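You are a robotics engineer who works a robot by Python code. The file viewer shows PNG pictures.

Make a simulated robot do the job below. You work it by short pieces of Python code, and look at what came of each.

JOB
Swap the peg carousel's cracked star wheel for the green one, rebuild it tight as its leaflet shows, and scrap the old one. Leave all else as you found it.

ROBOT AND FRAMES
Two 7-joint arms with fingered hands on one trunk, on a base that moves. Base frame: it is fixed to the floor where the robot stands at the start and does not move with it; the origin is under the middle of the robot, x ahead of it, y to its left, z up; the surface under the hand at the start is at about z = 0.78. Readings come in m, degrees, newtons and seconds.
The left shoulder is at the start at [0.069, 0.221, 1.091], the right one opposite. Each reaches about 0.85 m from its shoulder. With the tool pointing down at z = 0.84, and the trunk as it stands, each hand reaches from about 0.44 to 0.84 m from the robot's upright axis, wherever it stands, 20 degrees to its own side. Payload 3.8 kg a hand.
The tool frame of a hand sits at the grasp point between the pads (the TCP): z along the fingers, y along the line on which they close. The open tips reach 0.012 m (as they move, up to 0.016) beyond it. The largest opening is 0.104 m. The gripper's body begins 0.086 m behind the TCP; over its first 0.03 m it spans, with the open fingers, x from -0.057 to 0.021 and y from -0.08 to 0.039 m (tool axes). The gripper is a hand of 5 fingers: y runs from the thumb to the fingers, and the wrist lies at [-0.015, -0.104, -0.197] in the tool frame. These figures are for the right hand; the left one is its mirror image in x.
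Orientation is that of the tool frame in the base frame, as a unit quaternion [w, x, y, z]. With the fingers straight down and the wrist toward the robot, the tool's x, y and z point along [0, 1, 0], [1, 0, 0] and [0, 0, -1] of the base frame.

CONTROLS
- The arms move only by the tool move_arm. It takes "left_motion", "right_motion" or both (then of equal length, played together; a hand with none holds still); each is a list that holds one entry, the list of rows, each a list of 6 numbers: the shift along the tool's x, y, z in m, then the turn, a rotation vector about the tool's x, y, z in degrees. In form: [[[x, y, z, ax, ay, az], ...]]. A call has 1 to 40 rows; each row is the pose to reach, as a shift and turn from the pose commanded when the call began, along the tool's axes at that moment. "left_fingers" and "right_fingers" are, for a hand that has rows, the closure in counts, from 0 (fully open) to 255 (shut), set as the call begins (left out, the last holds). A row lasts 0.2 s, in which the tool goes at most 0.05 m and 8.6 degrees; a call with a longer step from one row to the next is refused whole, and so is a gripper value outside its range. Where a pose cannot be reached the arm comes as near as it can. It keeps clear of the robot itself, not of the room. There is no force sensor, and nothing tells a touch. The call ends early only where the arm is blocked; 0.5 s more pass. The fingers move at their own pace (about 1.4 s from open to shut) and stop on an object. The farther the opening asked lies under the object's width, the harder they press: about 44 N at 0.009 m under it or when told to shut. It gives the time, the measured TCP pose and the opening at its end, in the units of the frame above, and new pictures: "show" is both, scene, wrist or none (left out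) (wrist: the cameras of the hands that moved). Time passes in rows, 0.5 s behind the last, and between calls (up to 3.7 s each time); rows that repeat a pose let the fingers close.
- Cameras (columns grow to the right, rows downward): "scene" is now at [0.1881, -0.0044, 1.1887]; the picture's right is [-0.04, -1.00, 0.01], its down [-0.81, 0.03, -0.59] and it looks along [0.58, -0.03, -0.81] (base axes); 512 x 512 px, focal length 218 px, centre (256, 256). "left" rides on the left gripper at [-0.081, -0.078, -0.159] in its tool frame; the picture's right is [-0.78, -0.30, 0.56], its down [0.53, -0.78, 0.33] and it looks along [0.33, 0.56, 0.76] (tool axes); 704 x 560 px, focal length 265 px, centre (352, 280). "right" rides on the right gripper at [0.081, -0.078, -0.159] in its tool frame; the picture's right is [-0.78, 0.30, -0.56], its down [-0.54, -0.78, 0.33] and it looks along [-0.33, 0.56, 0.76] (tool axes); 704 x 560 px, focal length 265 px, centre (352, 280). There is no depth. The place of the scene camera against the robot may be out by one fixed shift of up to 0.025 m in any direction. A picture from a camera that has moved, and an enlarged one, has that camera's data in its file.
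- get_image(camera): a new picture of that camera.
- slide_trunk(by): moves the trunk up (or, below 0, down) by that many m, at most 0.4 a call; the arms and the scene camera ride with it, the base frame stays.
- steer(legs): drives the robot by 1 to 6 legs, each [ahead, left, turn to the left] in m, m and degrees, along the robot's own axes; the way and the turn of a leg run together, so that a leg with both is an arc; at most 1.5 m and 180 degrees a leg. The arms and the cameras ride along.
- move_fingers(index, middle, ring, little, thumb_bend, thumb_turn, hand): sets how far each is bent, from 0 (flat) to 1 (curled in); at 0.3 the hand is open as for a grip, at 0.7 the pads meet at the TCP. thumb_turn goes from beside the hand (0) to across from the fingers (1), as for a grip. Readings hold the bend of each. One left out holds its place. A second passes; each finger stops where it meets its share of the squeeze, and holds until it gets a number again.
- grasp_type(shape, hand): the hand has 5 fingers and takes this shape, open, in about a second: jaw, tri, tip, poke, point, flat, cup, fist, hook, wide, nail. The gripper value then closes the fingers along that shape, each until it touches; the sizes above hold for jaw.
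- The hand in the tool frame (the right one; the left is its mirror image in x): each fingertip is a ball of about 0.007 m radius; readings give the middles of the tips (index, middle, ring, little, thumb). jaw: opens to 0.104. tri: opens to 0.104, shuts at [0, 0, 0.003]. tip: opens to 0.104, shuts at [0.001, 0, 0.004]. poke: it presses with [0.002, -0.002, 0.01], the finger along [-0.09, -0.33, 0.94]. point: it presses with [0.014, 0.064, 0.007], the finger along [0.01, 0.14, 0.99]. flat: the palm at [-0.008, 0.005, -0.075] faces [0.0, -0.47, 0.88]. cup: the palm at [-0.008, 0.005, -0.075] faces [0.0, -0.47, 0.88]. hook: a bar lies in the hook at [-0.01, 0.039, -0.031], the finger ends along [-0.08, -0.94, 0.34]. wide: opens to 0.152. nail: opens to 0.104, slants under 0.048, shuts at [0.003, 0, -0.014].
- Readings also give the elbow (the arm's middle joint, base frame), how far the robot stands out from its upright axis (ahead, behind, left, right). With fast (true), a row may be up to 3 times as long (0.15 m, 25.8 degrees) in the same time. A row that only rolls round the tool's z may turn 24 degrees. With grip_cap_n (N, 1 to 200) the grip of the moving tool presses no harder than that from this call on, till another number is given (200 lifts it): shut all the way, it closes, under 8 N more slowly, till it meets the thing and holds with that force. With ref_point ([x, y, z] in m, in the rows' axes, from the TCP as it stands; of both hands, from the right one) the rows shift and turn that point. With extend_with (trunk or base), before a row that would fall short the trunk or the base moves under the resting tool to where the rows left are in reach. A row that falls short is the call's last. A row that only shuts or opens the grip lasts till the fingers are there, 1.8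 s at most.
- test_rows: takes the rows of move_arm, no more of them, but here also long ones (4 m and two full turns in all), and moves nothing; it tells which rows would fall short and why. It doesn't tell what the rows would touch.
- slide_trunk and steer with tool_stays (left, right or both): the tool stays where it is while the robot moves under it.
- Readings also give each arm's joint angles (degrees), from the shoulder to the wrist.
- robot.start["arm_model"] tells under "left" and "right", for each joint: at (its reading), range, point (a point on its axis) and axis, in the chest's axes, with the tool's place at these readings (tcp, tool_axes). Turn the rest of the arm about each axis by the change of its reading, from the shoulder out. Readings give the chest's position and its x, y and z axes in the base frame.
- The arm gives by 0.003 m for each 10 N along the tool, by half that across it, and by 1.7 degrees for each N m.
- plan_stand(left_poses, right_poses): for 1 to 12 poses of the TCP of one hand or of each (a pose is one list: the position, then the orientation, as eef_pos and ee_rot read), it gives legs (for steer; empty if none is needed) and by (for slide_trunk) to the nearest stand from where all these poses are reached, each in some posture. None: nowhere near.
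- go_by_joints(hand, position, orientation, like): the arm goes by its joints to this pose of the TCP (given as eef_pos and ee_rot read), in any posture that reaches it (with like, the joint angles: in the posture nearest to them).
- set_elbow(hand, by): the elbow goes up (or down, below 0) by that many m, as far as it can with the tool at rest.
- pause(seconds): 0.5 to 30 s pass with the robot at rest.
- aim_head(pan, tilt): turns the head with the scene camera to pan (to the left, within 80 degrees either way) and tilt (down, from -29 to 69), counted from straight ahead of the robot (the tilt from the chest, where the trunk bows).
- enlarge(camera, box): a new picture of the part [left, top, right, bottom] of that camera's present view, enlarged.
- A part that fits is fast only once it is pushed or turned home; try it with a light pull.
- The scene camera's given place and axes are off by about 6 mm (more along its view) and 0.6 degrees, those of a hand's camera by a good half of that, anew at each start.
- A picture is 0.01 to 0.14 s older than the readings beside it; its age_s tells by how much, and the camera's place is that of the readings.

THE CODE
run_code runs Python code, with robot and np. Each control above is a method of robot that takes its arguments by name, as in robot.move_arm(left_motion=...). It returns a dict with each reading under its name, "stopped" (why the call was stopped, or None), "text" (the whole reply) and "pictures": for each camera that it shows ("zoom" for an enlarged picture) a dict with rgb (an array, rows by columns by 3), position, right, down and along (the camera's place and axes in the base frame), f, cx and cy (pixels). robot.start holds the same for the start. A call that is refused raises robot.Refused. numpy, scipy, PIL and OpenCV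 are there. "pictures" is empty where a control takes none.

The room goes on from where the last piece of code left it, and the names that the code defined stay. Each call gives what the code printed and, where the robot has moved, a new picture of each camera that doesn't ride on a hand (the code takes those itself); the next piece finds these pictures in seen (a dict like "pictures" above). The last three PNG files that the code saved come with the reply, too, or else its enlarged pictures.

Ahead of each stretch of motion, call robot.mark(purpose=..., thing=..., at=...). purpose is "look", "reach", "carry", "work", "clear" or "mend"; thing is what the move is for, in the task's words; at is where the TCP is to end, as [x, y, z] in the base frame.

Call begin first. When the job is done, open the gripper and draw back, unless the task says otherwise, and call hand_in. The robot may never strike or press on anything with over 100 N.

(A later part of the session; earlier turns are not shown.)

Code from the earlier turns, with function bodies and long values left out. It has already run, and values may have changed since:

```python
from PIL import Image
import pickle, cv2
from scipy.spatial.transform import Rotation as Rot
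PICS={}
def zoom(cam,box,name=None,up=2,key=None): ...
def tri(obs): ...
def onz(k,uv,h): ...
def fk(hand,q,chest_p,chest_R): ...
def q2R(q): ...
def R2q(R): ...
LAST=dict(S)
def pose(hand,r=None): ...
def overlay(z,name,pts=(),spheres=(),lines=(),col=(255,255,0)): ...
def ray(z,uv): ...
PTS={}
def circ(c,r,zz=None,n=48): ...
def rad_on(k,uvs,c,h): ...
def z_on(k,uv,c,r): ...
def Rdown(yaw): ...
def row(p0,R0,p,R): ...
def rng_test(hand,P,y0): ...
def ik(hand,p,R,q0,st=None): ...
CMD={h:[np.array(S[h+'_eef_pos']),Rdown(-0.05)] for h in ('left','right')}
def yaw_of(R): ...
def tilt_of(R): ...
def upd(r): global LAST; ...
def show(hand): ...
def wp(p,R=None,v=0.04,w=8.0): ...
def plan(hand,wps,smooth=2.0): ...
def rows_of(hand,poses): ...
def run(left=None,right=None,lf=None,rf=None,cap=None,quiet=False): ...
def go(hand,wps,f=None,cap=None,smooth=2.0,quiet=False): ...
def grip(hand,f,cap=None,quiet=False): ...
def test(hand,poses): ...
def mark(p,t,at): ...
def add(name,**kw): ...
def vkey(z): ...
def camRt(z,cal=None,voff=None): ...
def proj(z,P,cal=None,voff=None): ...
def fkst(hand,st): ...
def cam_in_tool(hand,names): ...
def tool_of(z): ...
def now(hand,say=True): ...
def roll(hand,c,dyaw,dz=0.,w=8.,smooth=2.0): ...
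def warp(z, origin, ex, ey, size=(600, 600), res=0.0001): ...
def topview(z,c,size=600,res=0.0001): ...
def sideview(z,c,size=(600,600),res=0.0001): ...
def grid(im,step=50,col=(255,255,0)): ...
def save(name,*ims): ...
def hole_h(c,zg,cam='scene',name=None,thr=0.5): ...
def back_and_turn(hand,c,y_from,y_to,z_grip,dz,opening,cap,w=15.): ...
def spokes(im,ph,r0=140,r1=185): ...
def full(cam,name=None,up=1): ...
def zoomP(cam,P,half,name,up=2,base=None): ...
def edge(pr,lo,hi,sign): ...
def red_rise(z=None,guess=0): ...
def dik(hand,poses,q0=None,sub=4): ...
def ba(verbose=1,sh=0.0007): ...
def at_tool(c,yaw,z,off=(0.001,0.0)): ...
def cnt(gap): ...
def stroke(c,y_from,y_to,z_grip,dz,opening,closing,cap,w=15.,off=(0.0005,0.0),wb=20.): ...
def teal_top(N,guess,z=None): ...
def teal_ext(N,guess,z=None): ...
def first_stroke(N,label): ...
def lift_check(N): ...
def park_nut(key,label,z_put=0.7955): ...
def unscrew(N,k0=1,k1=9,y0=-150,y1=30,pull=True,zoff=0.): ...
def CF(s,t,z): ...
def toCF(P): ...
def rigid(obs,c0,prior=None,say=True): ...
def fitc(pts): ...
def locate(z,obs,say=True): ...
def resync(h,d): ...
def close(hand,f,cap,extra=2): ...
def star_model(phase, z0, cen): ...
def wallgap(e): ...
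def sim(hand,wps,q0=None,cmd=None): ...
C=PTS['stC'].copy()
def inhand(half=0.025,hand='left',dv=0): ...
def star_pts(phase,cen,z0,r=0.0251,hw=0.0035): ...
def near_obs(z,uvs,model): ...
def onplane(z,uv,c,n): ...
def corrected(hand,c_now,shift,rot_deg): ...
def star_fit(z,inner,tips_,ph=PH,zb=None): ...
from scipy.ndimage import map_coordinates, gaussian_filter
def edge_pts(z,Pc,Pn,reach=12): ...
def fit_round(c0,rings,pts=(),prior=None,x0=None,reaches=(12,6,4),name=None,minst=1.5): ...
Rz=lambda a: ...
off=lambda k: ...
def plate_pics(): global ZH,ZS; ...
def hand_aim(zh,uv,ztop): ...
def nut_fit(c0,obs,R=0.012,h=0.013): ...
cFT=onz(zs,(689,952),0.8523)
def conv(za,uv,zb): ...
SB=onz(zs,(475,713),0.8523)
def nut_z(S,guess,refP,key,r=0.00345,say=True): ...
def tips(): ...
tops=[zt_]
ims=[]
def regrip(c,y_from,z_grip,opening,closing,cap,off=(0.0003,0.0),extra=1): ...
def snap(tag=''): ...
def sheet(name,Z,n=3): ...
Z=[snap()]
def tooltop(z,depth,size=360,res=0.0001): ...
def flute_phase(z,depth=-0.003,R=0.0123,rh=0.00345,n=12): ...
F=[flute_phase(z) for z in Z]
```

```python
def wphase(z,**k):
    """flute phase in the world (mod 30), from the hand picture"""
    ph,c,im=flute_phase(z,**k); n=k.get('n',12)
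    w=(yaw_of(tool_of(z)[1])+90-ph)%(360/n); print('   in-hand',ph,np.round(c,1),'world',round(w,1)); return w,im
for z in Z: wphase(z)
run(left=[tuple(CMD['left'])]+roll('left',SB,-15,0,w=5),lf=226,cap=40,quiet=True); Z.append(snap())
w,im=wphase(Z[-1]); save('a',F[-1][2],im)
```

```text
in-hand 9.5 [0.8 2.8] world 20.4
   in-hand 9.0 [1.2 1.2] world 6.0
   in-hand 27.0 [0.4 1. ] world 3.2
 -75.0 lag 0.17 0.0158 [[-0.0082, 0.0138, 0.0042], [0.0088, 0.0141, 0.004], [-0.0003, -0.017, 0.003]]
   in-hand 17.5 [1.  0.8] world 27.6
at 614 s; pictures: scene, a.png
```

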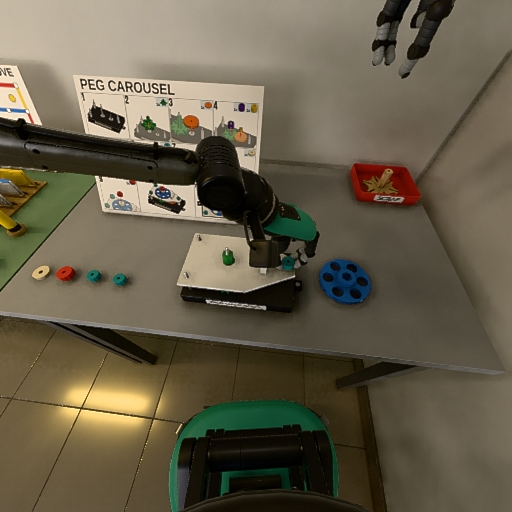

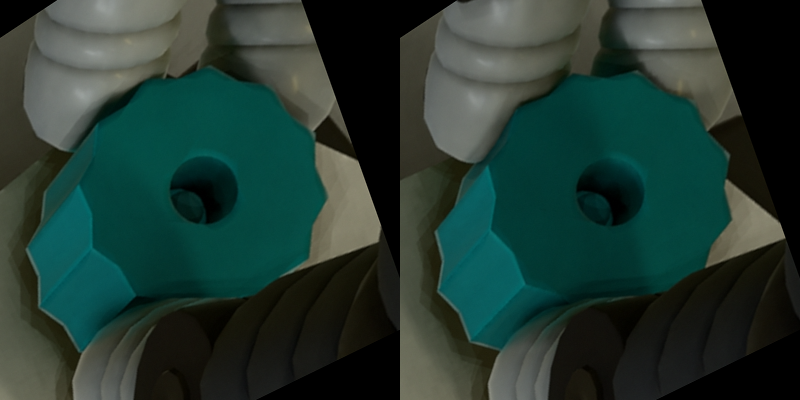

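```python
print([(k,PICS[k]['rgb'].shape,round(PICS[k]['f'])) for k in PICS])
ims=[]
for k,z in PICS.items():
    try:
        uv=proj(z,PTS['nR'])/z.get('up',1); h,w=z['rgb'].shape[:2]
        if 20<uv[0]<w-20 and 20<uv[1]<h-20 and z['f']/np.linalg.norm(z['position']-PTS['nR'])>1500:
            im=topview(z,PTS['nR'],340,0.0001); cv2.putText(im,str(k),(5,20),0,0.6,(255,255,0),1); ims.append(im)
    except Exception as e: print(k,e)
im=topview(Z[-1],PTS['nR'],340,0.0001); ims.append(im); print(len(ims))
ims=ims[:7]+ims[-1:]
while len(ims)%4: ims.append(np.zeros_like(ims[0]))
Image.fromarray(np.concatenate([np.concatenate(ims[i:i+4],1) for i in range(0,len(ims),4)],0)).save('a.png')
```

```text
[('s0', (512, 512, 3), 796), ('l0', (560, 704, 3), 743), ('r0', (560, 704, 3), 646), ('s1', (512, 512, 3), 1858), ('l1', (560, 704, 3), 1556), ('r1', (560, 704, 3), 1748), ('a', (512, 512, 3), 265), ('b', (512, 512, 3), 1161), ('c', (512, 512, 3), 845), ('sa', (512, 512, 3), 845), ('sc', (512, 512, 3), 845), ('rb', (560, 704, 3), 675), ('lb', (560, 704, 3), 675), ('s2', (512, 512, 3), 2593), ('s3', (512, 512, 3), 2593), ('s4', (512, 512, 3), 2103), ('S0', (512, 512, 3), 218), ('L0', (560, 704, 3), 265), ('R0', (560, 704, 3), 265), ('L1', (560, 704, 3), 265), ('l2', (560, 704, 3), 762), ('l3', (560, 704, 3), 578), ('l4', (560, 704, 3), 1092), ('l5', (560, 704, 3), 1363), ('l6', (560, 704, 3), 1373), ('s5', (512, 512, 3), 2477), ('s6', (512, 512, 3), 2477), ('s7', (512, 512, 3), 2477), ('red_inhand', (560, 704, 3), 1834), ('s8', (512, 512, 3), 2477), ('L2', (560, 704, 3), 265), ('l7', (560, 704, 3), 1315), ('l8', (560, 704, 3), 556), ('l9', (560, 704, 3), 1727), ('w0', (560, 704, 3), 1596), ('s9', (512, 512, 3), 2534), ('w1', (560, 704, 3), 1596), ('s_wash', (512, 512, 3), 2027), ('s10',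 (512, 512, 3), 1770), ('b0', (560, 704, 3), 946), ('b1', (560, 704, 3), 952), ('s11', (512, 512, 3), 1429), ('b2', (560, 704, 3), 946), ('s_blue', (512, 512, 3), 1742), ('l10', (560, 704, 3), 993), ('s12', (512, 512, 3), 2593), ('l11', (560, 704, 3), 1834), ('l12', (560, 704, 3), 1363), ('s_t3', (512, 512, 3), 2424), ('l13', (560, 704, 3), 1363), ('s_t2', (512, 512, 3), 2372), ('s13', (512, 512, 3), 858), ('s14', (512, 512, 3), 1798), ('s_t1', (512, 512, 3), 2372), ('l14', (560, 704, 3), 453), ('pl0', (560, 704, 3), 334), ('s15', (512, 512, 3), 858), ('s16', (512, 512, 3), 764), ('pl1', (560, 704, 3), 330), ('s17', (512, 512, 3), 921), ('s18', (512, 512, 3), 1004), ('s19', (512, 512, 3), 2275), ('s20', (512, 512, 3), 1828), ('r2', (560, 704, 3), 1632), ('s_plate', (512, 512, 3), 871), ('l15', (560, 704, 3), 738), ('y0', (560, 704, 3), 2172), ('y1', (560, 704, 3), 2172), ('s21', (512, 512, 3), 2424), ('s_yel', (512, 512, 3), 2787), ('p0', (560, 704, 3), 1547), ('p1', (560, 704, 3), 1547), ('s22', (512, 512, 3), 1312), ('s23', (512, 512, 3), 2477), ('s_pur', (512, 512, 3), 2719), ('l16', (560, 704, 3), 805), ('o0', (560, 704, 3), 1086), ('o1', (560, 704, 3), 1086), ('s24', (512, 512, 3), 1376), ('s_or', (512, 512, 3), 2275), ('s25', (512, 512, 3), 1138), ('l17', (560, 704, 3), 873), ('r3', (560, 704, 3), 657), ('r4', (560, 704, 3), 616), ('st0', (560, 704, 3), 906), ('st1', (560, 704, 3), 906), ('l18', (560, 704, 3), 834), ('r5', (560, 704, 3), 1010), ('s26', (512, 512, 3), 1570), ('s27', (512, 512, 3), 1890), ('r6', (560, 704, 3), 958), ('r7', (560, 704, 3), 983), ('g0', (560, 704, 3), 906), ('g1', (560, 704, 3), 906), ('r8', (560, 704, 3), 869), ('l19', (560, 704, 3), 915), ('s28', (512, 512, 3), 1429), ('r9', (560, 704, 3), 735), ('s29', (512, 512, 3), 1639), ('s30', (512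, 512, 3), 1639), ('s31', (512, 512, 3), 1639), ('s32', (512, 512, 3), 1343), ('s.png', (512, 512, 3), 218), ('zo', (512, 512, 3), 2787), ('zl', (512, 512, 3), 969), ('zc', (512, 512, 3), 1411), ('zd', (512, 512, 3), 3484), ('zh', (560, 704, 3), 1624), ('zs', (512, 512, 3), 3484), ('zst', (512, 512, 3), 1770), ('zth', (560, 704, 3), 1698), ('zh2', (560, 704, 3), 677), ('zp', (512, 512, 3), 878), ('zp2', (512, 512, 3), 2275), ('zt', (512, 512, 3), 1376), ('zk', (560, 704, 3), 1650)]
29
at 614 s; pictures: a.png
```

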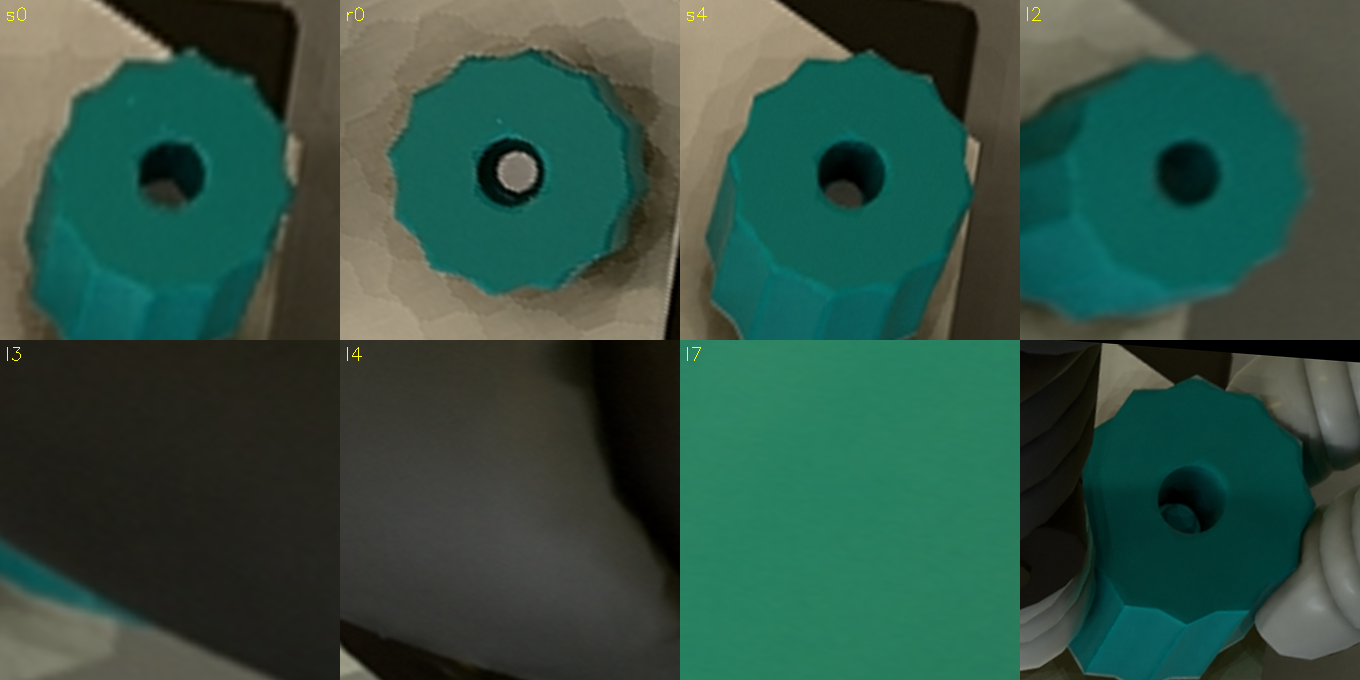

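```python
run(left=[tuple(CMD['left'])]+roll('left',SB,-15,0,w=5),lf=238,cap=44,quiet=True); Z.append(snap())
w,im2=wphase(Z[-1]); save('a',im,im2)
```

```text
-90.0 lag 0.23 0.0126 [[-0.0089, 0.0136, 0.0039], [0.0088, 0.0147, 0.0037], [-0.0003, -0.017, 0.003]]
   in-hand 11.5 [1.  0.8] world 18.8
Traceback (most recent call last):
  File "code150", line 3, in <module>
    w,im2=wphase(Z[-1]); save('a',im,im2)
                         ~~~~^^^^^^^^^^^^
  File "code22", line 18, in save
    def save(name,*ims): Image.fromarray(np.concatenate(ims,1)).save(name+'.png')
                                         ~~~~~~~~~~~~~~^^^^^^^
ValueError: all the input array dimensions except for the concatenation axis must match exactly, but along dimension 0, the array at index 0 has size 340 and the array at index 1 has size 400
at 615 s; pictures: scene, 884_zoom.png
```

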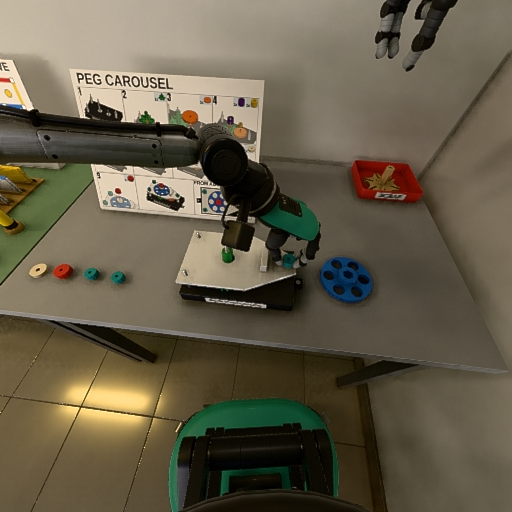

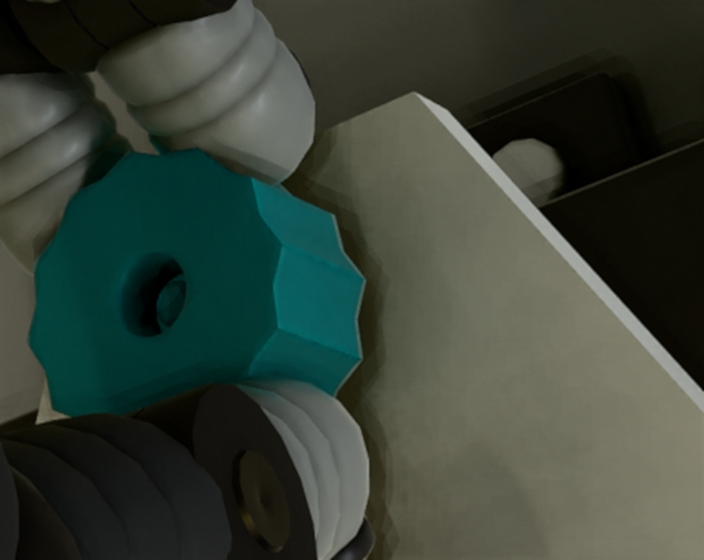

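```python
run(left=roll('left',SB,-15,0,w=5),quiet=True); Z.append(snap())
w,im3=wphase(Z[-1]); save('a',im2,im3)
```

```text
-105.0 lag 0.75 0.0125 [[-0.0093, 0.0143, 0.0039], [0.0088, 0.0147, 0.0037], [-0.003, -0.0152, 0.0031]]
   in-hand 5.0 [0.6 0.8] world 10.7
at 617 s; pictures: scene, a.png
```

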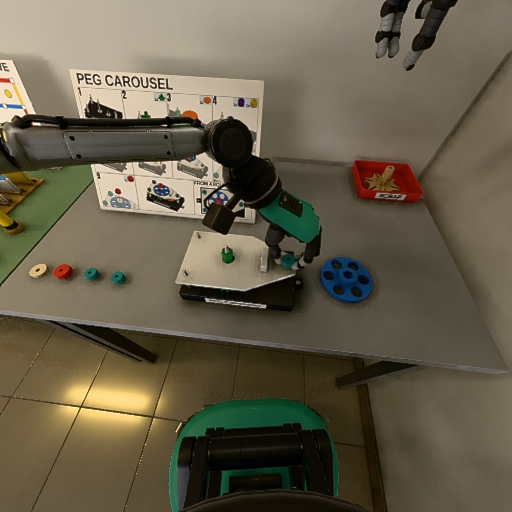

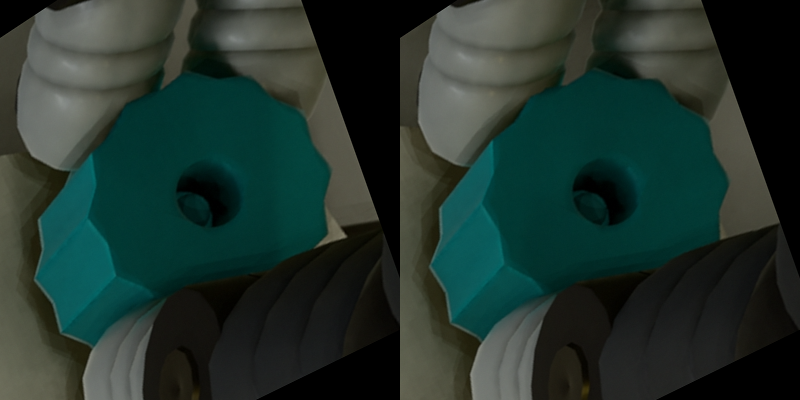

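```python
mark('clear','teal nut',[SB[0],SB[1],0.91])
p1,R1=CMD['left']
run(left=[(p1,R1)]*2,lf=166,quiet=True)
N=np.array([0.4400,0.2797,0.7995])
mark('reach','teal nut',[N[0],N[1],0.7965])
go('left',[wp([p1[0],p1[1],0.90],R1,v=0.018),wp([0.425,-0.035,0.92],-102,v=0.03),wp([0.435,0.17,0.915],-92,v=0.045),wp([N[0],N[1],0.87],-88,v=0.035),wp([N[0],N[1],0.825],-88,v=0.018)],smooth=2)
SR=SB.copy()
zt_,z=nut_z(SR,0.8708,cFT,'R'); save('a',topview(z,[SR[0],SR[1],zt_],400,0.0001))
zh=zoomP('left',N,0.03,'zh')
zs=zoomP('scene',np.array([*PTS['stBL'][:2],0.86]),0.035,'zs')
```

```text
left t 622.1 p [0.4406 0.282  0.8244] yaw -87.9 err mm [ 0.6  2.3 -0.6] deg [-0.23 -0.12  0.06] gap 0.0362 
  nut top 0.87068 ref shift [0.1 0.2] 0.72 dy 0.22
at 622 s; pictures: scene, a.png, zh.png, zs.png
```

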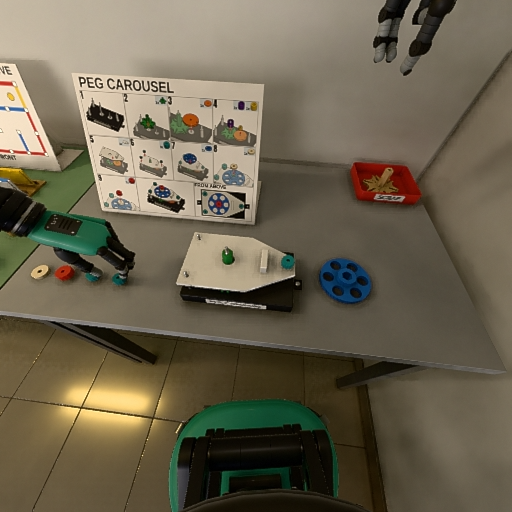

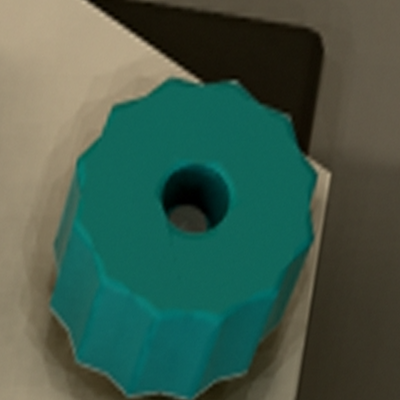

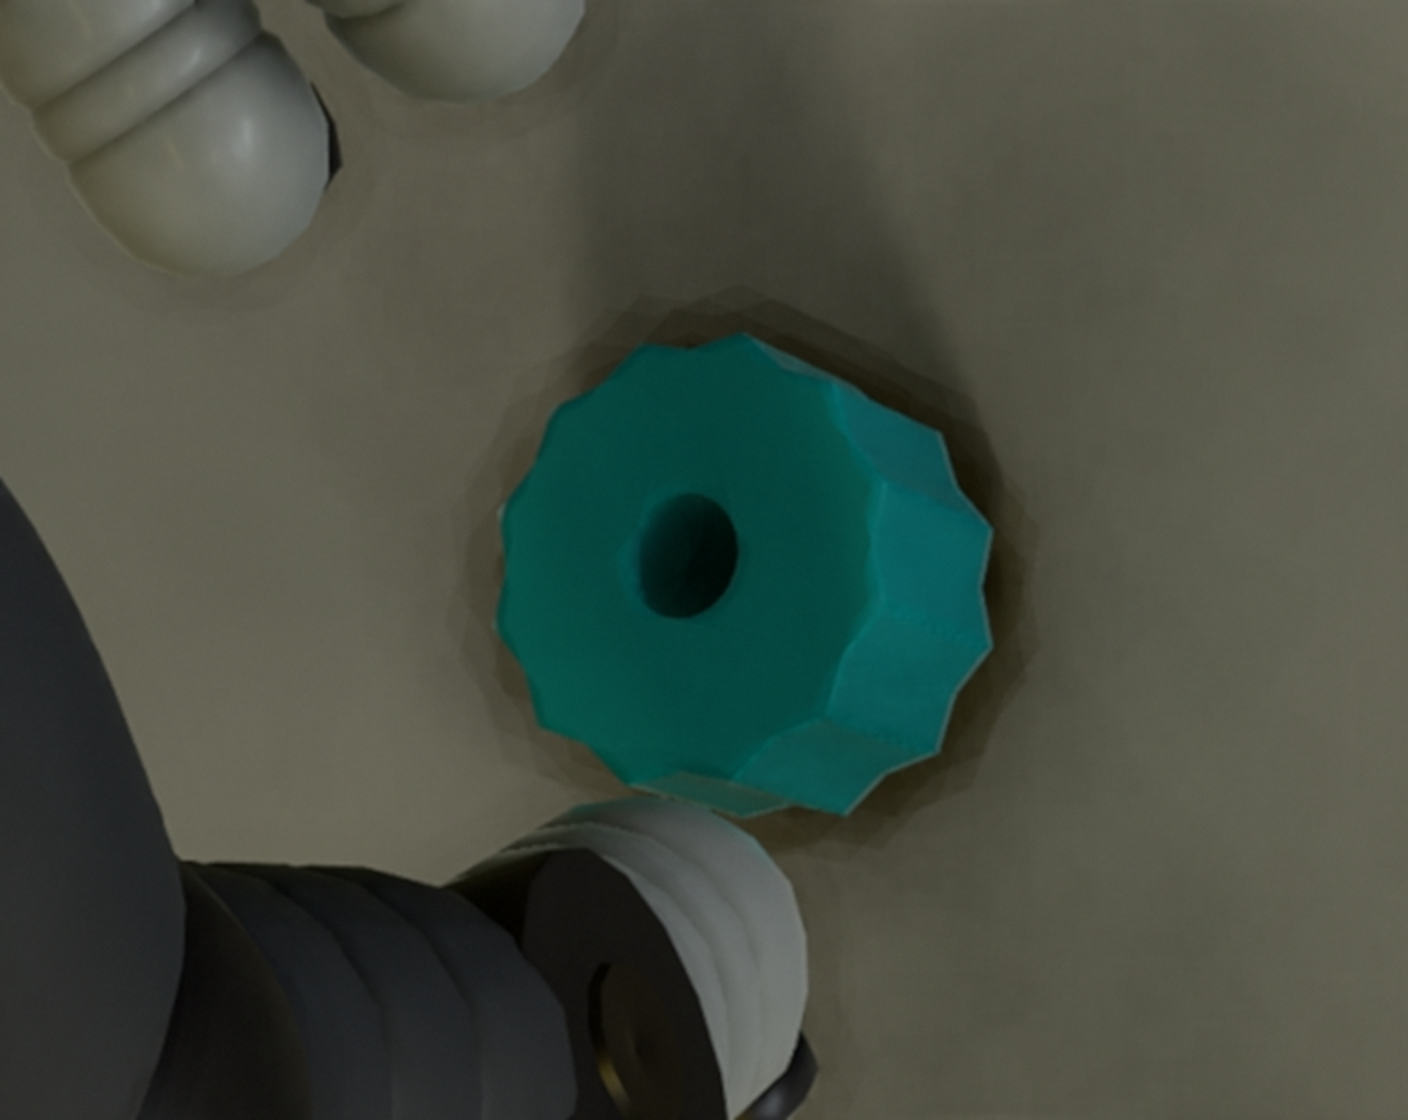

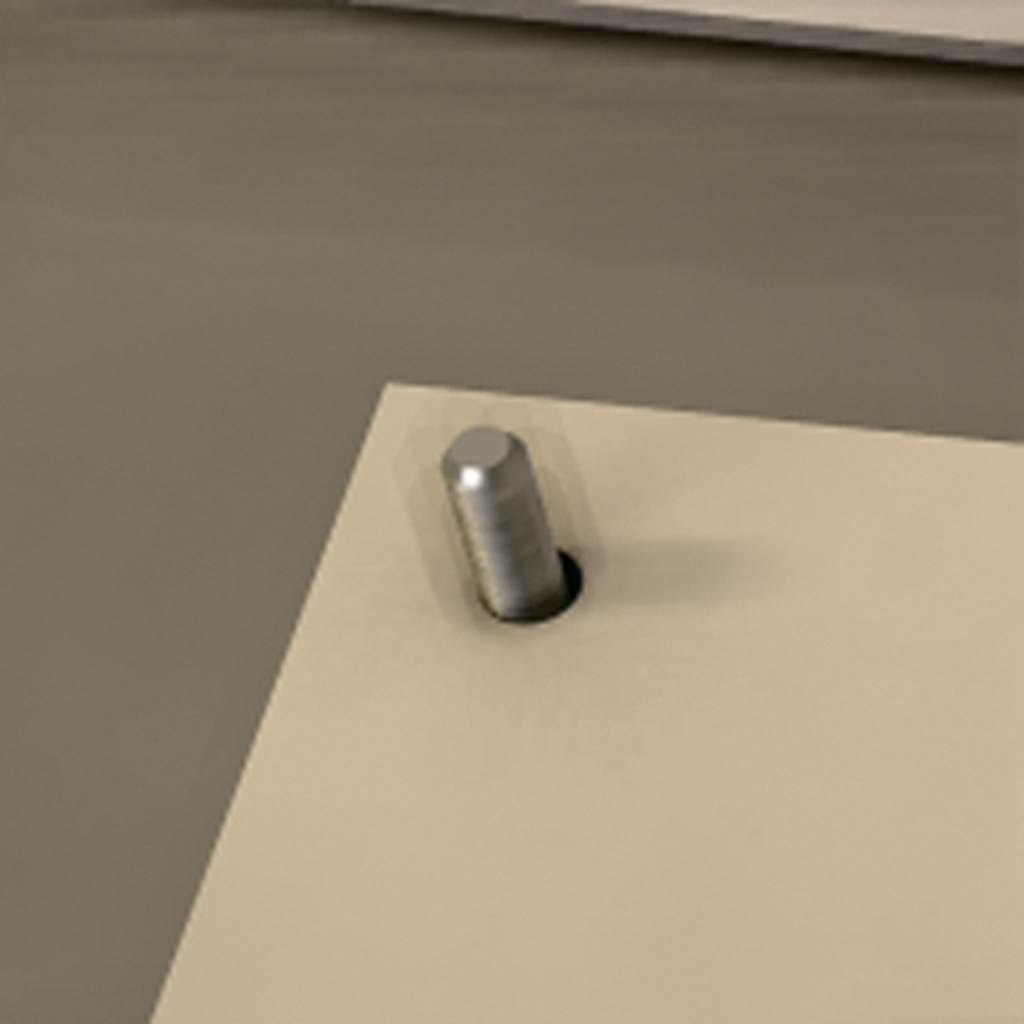

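```python
stud_top=onz(zs,(483,448),0.8667); cBL=onz(zs,(387,382),0.8523); print('stud',stud_top.round(4),PTS['stBL'],'corner',cBL.round(4))
g=hand_aim(zh,(686,556),0.7995); print(g)
g=0.5*(g+N[:2])
go('left',[wp([g[0],g[1],0.7968],-88,v=0.012)])
close('left',215,15,2)
assert 0.0165<LAST['left_finger_gap']<0.025
S=PTS['stBL'].copy()
mark('carry','teal nut',[S[0],S[1],0.873])
go('left',[wp([g[0],g[1],0.84],-88,v=0.02),wp([0.468,0.20,0.905],-88,v=0.035),wp([S[0]-0.003,S[1]+0.012,0.91],-88,v=0.035),wp([S[0],S[1],0.902],-88,v=0.012),wp([S[0],S[1],0.888],-88,v=0.008)],smooth=2)
H=np.array([S[0],S[1],0.891])
zh=zoomP('left',H-[0,0,0.015],0.035,'zh'); zs=zoomP('scene',H-[0,0,0.015],0.035,'zs'); zk=zoomP('left',C,0.02,'zk')
```

```text
stud [0.496  0.1046 0.8667] [0.4959 0.1045 0.8667] corner [0.5153 0.1162 0.8523]
[0.4404 0.2785]
left t 623.4 p [0.44   0.279  0.7963] yaw -87.9 err mm [-0.2 -0.1 -0.5] deg [-0.23 -0.    0.06] gap 0.0362 
left t 625.1 p [0.4401 0.2791 0.7964] yaw -87.9 err mm [-0.1  0.  -0.4] deg [-0.23 -0.12  0.06] gap 0.0178 
  tips [[-0.0091, 0.0151, 0.0044], [0.0076, 0.0164, 0.0041], [0.0002, -0.0156, 0.0027]]
left t 628.1 p [0.4949 0.1049 0.8867] yaw -87.9 err mm [-1.   0.4 -1.3] deg [-0.23 -0.12  0.06] gap 0.0192
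at 628 s; pictures: scene, zh.png, zs.png, zk.png
```

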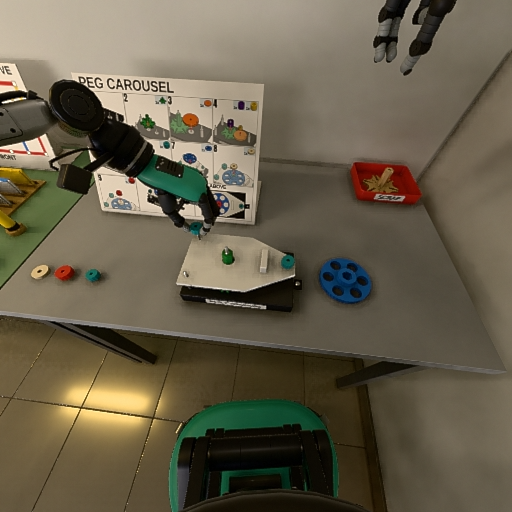

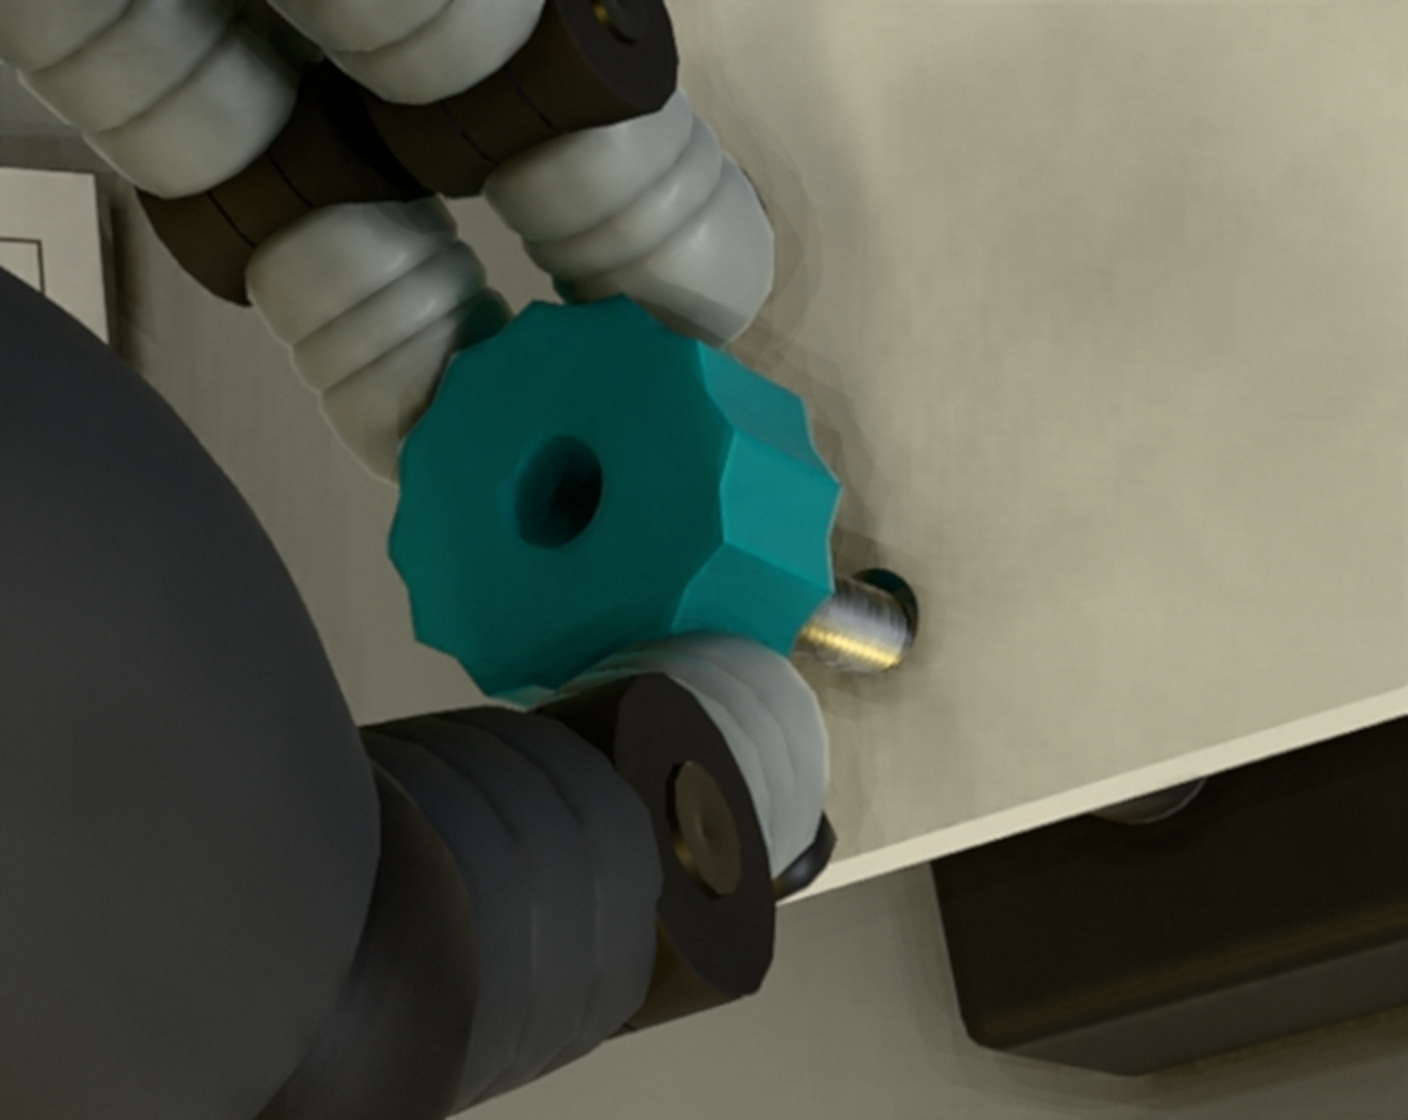

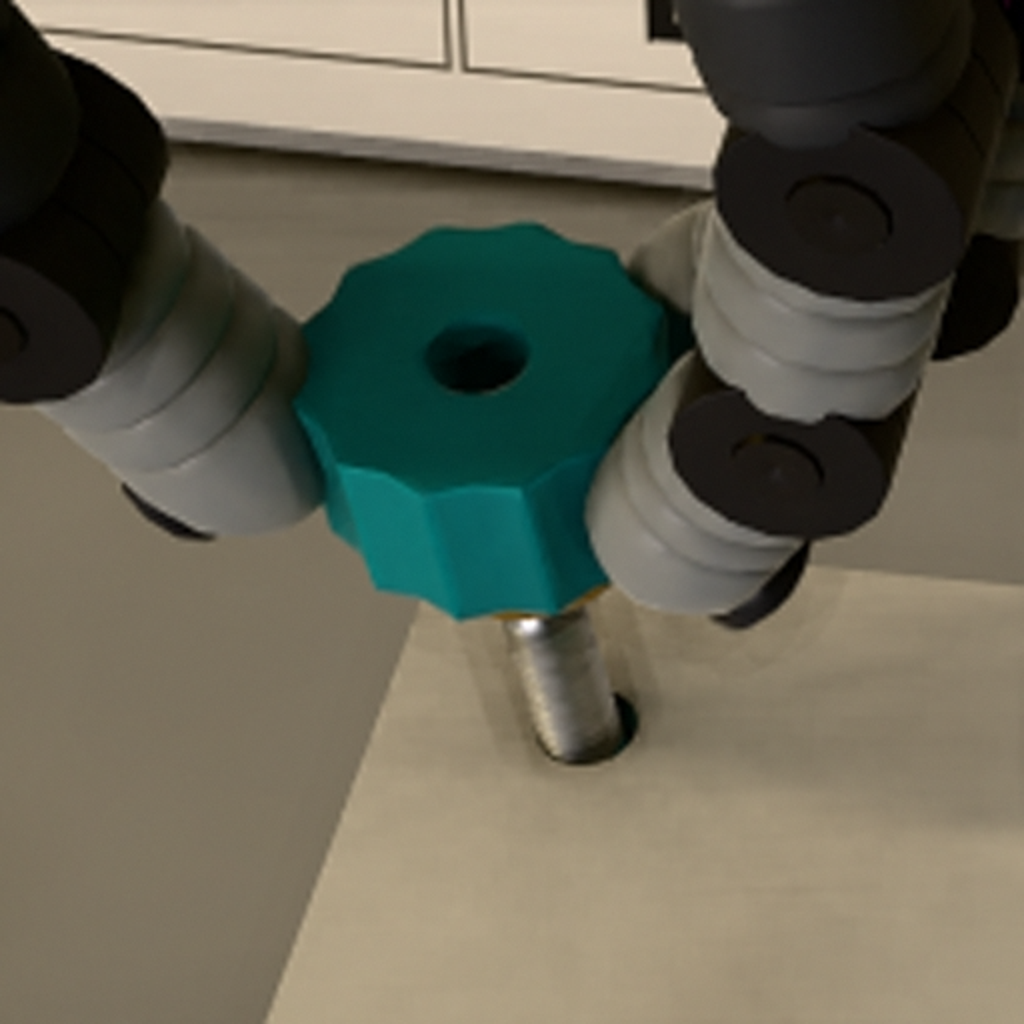

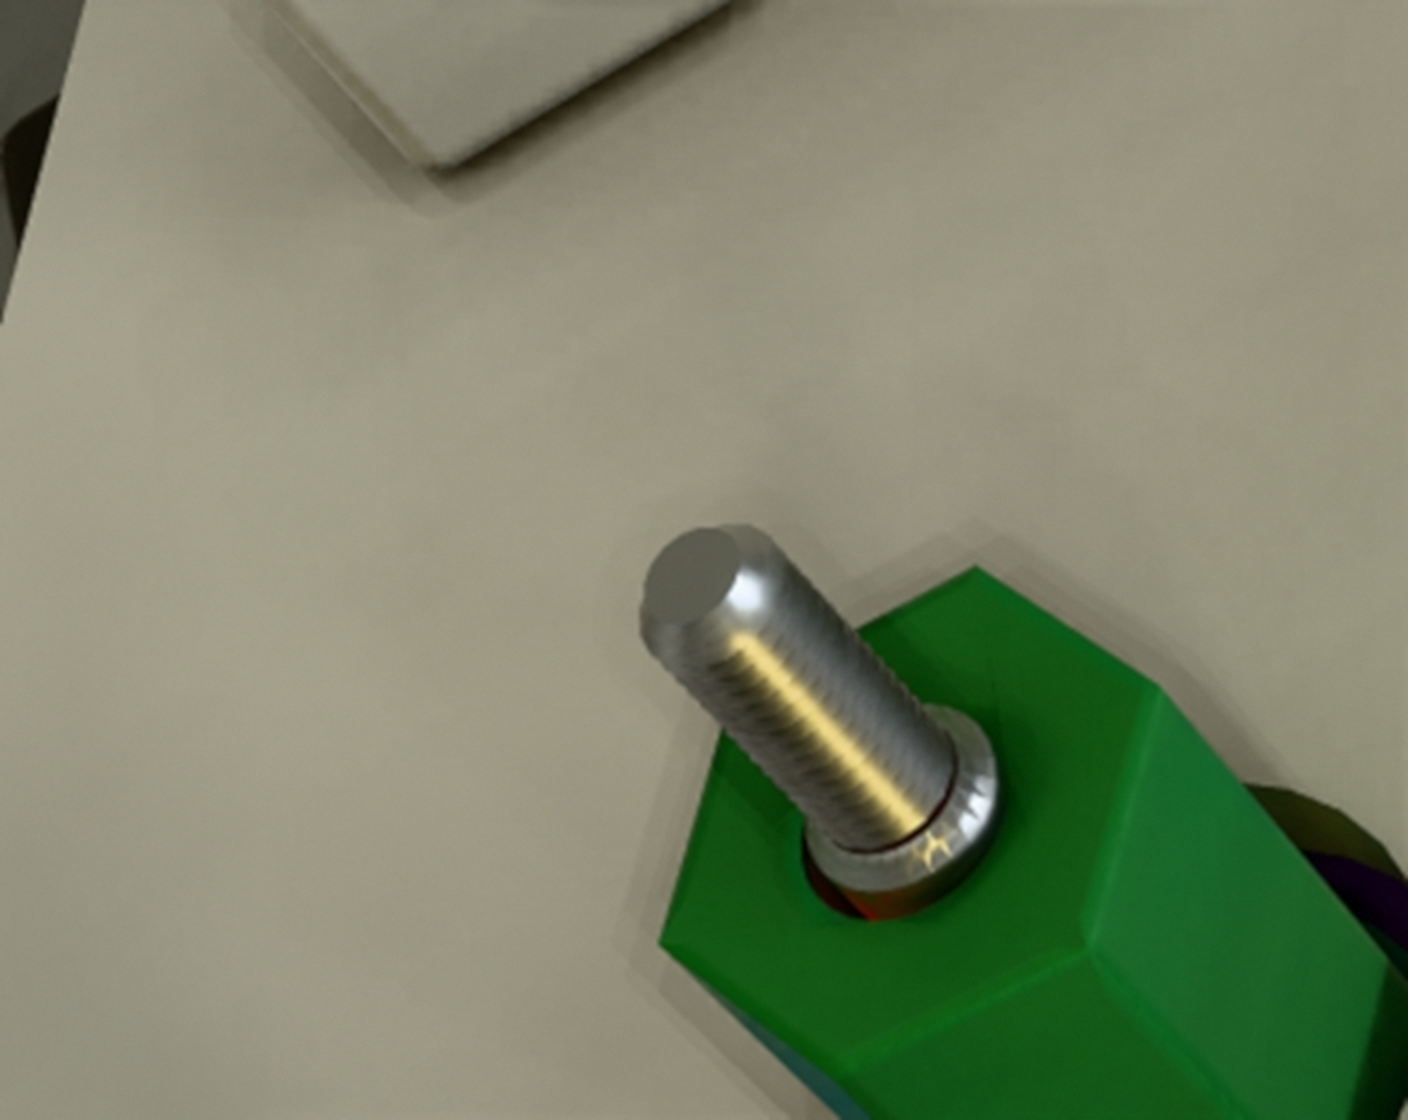

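```python
SB=onz(zs,(577,725),0.8523); print('stud base by scene',SB.round(4),S)
SB[:2]=0.5*(SB[:2]+S[:2])
locate(zh,[(C,conv(zk,(690,577),zh)),(SB,(870,628))])
print('stud base by hand',onz(zh,(870,628),0.8523).round(4))
obs=[(zh,'c',(558,492)),(zs,'c',(477,358))]+[(zh,'t',uv) for uv in [(621,294),(699,341),(734,433),(724,540),(673,631),(416,638),(388,550),(401,443),(455,353),(533,300),(485,693)]]+[(zh,'b',uv) for uv in [(802,396),(841,485),(833,592)]]\
 +[(zs,'t',uv) for uv in [(435,227),(530,221),(613,250),(665,305),(523,488),(424,494),(340,465),(295,405),(300,330),(352,266)]]+[(zs,'b',uv) for uv in [(377,589),(457,619),(554,613)]]
x=nut_fit(H,obs,R=0.01235,h=0.0126)
top=H+x[:3]; bot=top+Rot.from_rotvec([x[3],x[4],0]).as_matrix()@[0,0,-0.019]; print('bottom',bot.round(4),'rel stud',((bot-SB)*1000).round(2))
```

```text
stud base by scene [0.4962 0.1048 0.8523] [0.4959 0.1045 0.8667]
cam corr [-1.02  0.42  0.48] rms 0.78 true-cmd [-1.55  1.56  0.34] [ 0.04 -0.07  0.13]
stud base by hand [0.4962 0.1045 0.8523]
top [0.4953 0.1037 0.8914] tilt [ 1.12 -1.66] sd [0.49 0.42] phase 19.2 R,h [12.43 12.77] rms 0.73
bottom [0.4959 0.1041 0.8724] rel stud [-0.17 -0.56 20.13]
at 628 s; pictures: none, as the robot has not moved
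```

```python
p1,R1=CMD['left']; p1=p1+[0.0003,0.0006,0]
go('left',[wp(p1-[0,0,0.003],R1,v=0.003),wp(p1-[0,0,0.013],R1,v=0.003)])
zt_,z=nut_z(SB,top[2]-0.013,cBL,'BLx')
H2=np.array([SB[0],SB[1],top[2]-0.013]); overlay(z,'zs',lines=[circ(H2,0.00345),circ(H2,0.0123)])
P=roll('left',SB,118,-0.0032,w=20); test('left',P)
```

```text
left t 630.0 p [0.4962 0.1052 0.875 ] yaw -87.9 err mm [0.  0.1 0. ] deg [-0.23 -0.12  0.06] gap 0.0184 
  nut top 0.8774 ref shift [0. 0.] 1.0 dy 0.2
every row is in reach
at 630 s; pictures: scene, zs.png
```

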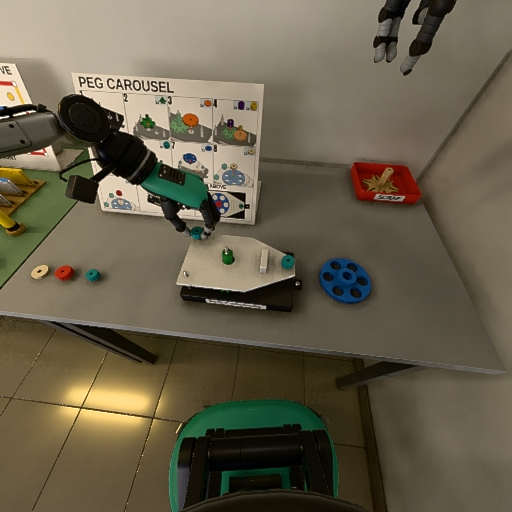

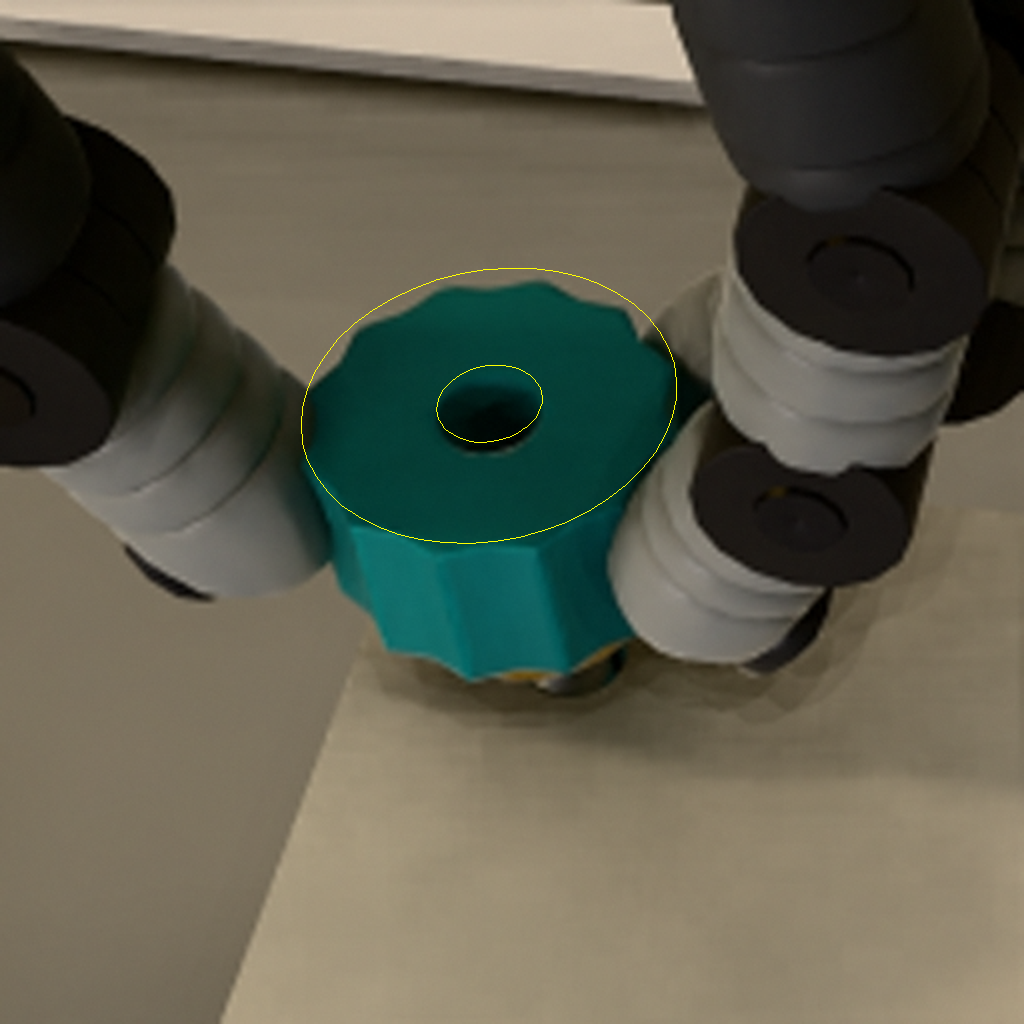

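```python
mark('work','teal nut',[SB[0],SB[1],0.868])
run(left=roll('left',SB,118,-0.0028,w=20),quiet=True)
run(left=roll('left',SB,-180,-0.002,w=15))
Z=[snap('1')]
for k in range(1,4):
    zn=0.8745-0.0005*(k-1)
    stroke(SB,30,-150,zn-0.0031,-0.0009,172,214,15,off=(0.0003,0.0)); Z.append(snap(str(k+1)))
ims=[wphase(z)[1] for z in Z]; save('a',*ims)
zs=zoomP('scene',np.array([SB[0],SB[1],0.868]),0.034,'zs')
```

```text
left t 635.4 p [0.4968 0.1056 0.8706] yaw -150.2 err mm [0.3 0.8 0.4] deg [-0.11 -0.2  -0.16] gap 0.0199 
1 -150.0 lag -0.16 0.0199 [[-0.0083, 0.0146, 0.0032], [0.0087, 0.0152, 0.0033], [-0.0005, -0.0156, 0.0021]]
2 -150.0 lag -0.0 0.018 [[-0.0077, 0.0148, 0.004], [0.0097, 0.014, 0.0035], [-0.0008, -0.0178, 0.003]]
3 -150.0 lag 0.15 0.0195 [[-0.0082, 0.0144, 0.0029], [0.0088, 0.0152, 0.0032], [0.0007, -0.0161, 0.0024]]
4 -150.0 lag -0.26 0.0183 [[-0.0079, 0.0143, 0.004], [0.0084, 0.0156, 0.0029], [-0.0003, -0.0174, 0.0026]]
   in-hand 8.0 [1.2 1.7] world 21.7
   in-hand 9.0 [0.4 0.5] world 21.0
   in-hand 9.5 [0.6 2. ] world 20.6
   in-hand 9.5 [0.4 0.4] world 20.2
at 660 s; pictures: scene, a.png, zs.png
```

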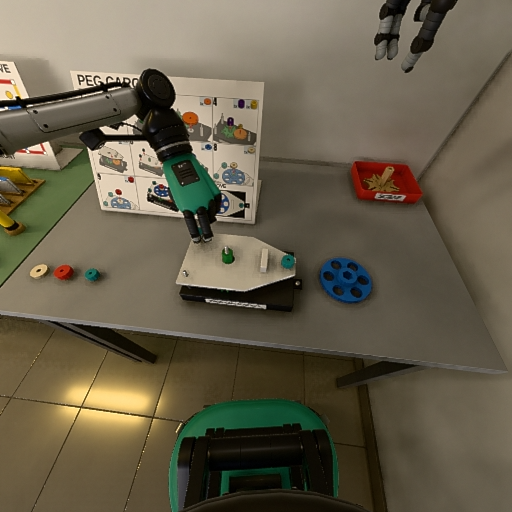

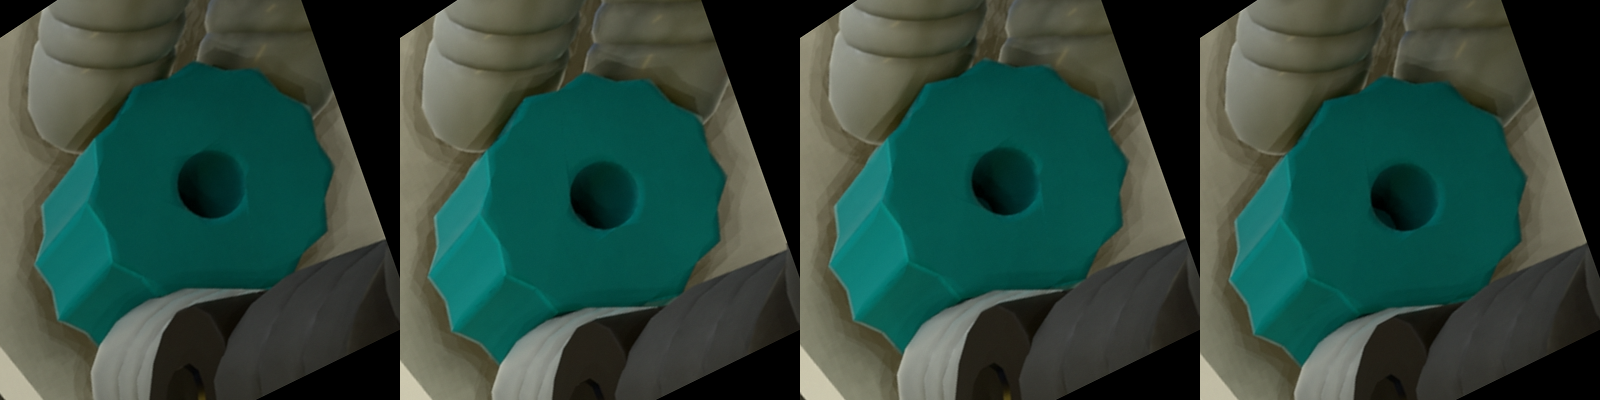

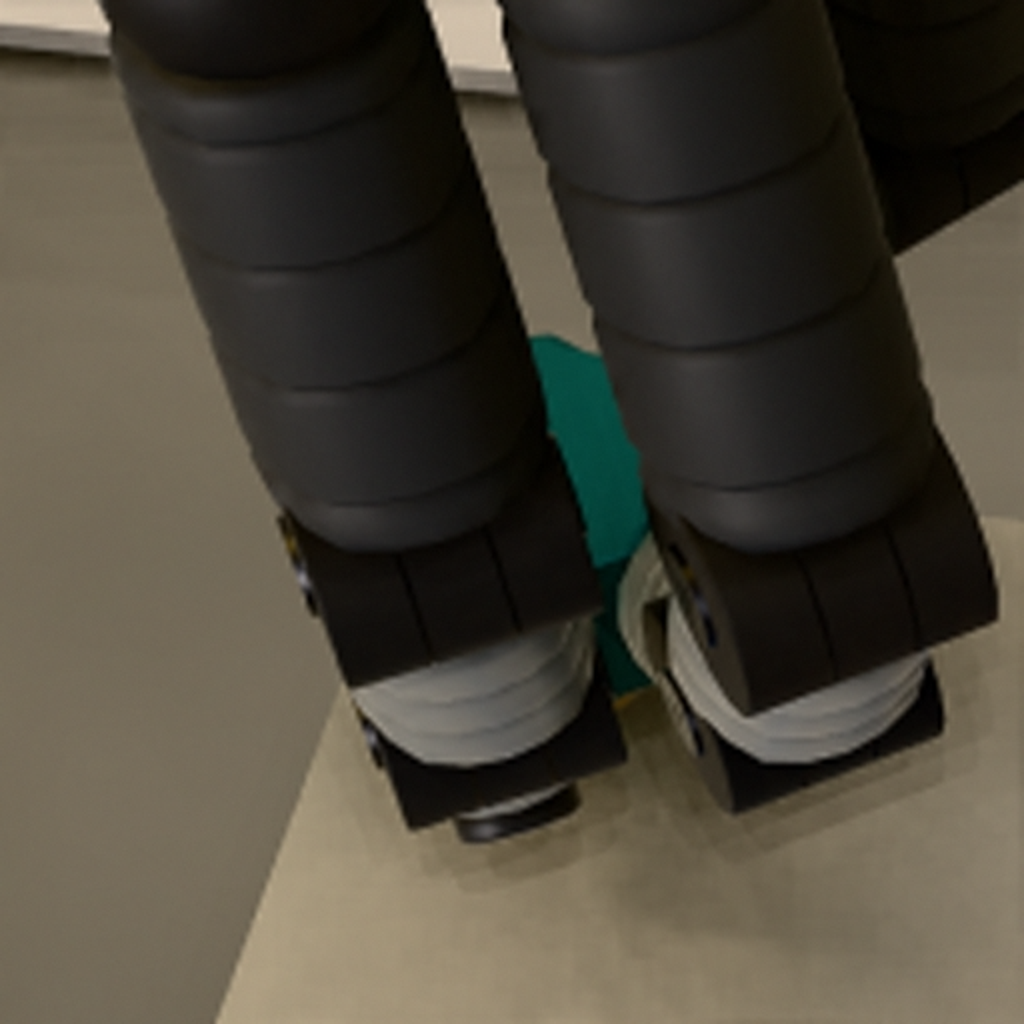

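```python
Z=[]
for k in range(4,8):
    zn=0.8745-0.0005*(k-1)
    stroke(SB,30,-150,zn-0.0031,-0.0009,172,214,15,off=(0.0003,0.0)); Z.append(snap(str(k+1)))
ims=[wphase(z)[1] for z in Z]; save('a',*ims)
```

```text
5 -150.0 lag -0.16 0.0181 [[-0.0076, 0.0154, 0.0042], [0.0086, 0.0153, 0.0037], [0.0004, -0.0173, 0.0035]]
6 -150.0 lag 0.25 0.0201 [[-0.0088, 0.0153, 0.0032], [0.009, 0.0151, 0.0024], [-0.0002, -0.0157, 0.0022]]
7 -150.0 lag 0.25 0.0181 [[-0.0095, 0.0141, 0.0034], [0.0087, 0.0149, 0.0025], [-0.0001, -0.0181, 0.0026]]
8 -150.0 lag -0.1 0.0195 [[-0.009, 0.0142, 0.003], [0.0089, 0.015, 0.0037], [0.0011, -0.0174, 0.0019]]
   in-hand 9.5 [0.2 1.2] world 20.4
   in-hand 9.0 [0.1 1.8] world 21.1
   in-hand 9.5 [0.7 1. ] world 20.7
   in-hand 12.0 [1.2 1.6] world 17.8
at 691 s; pictures: scene, a.png
```

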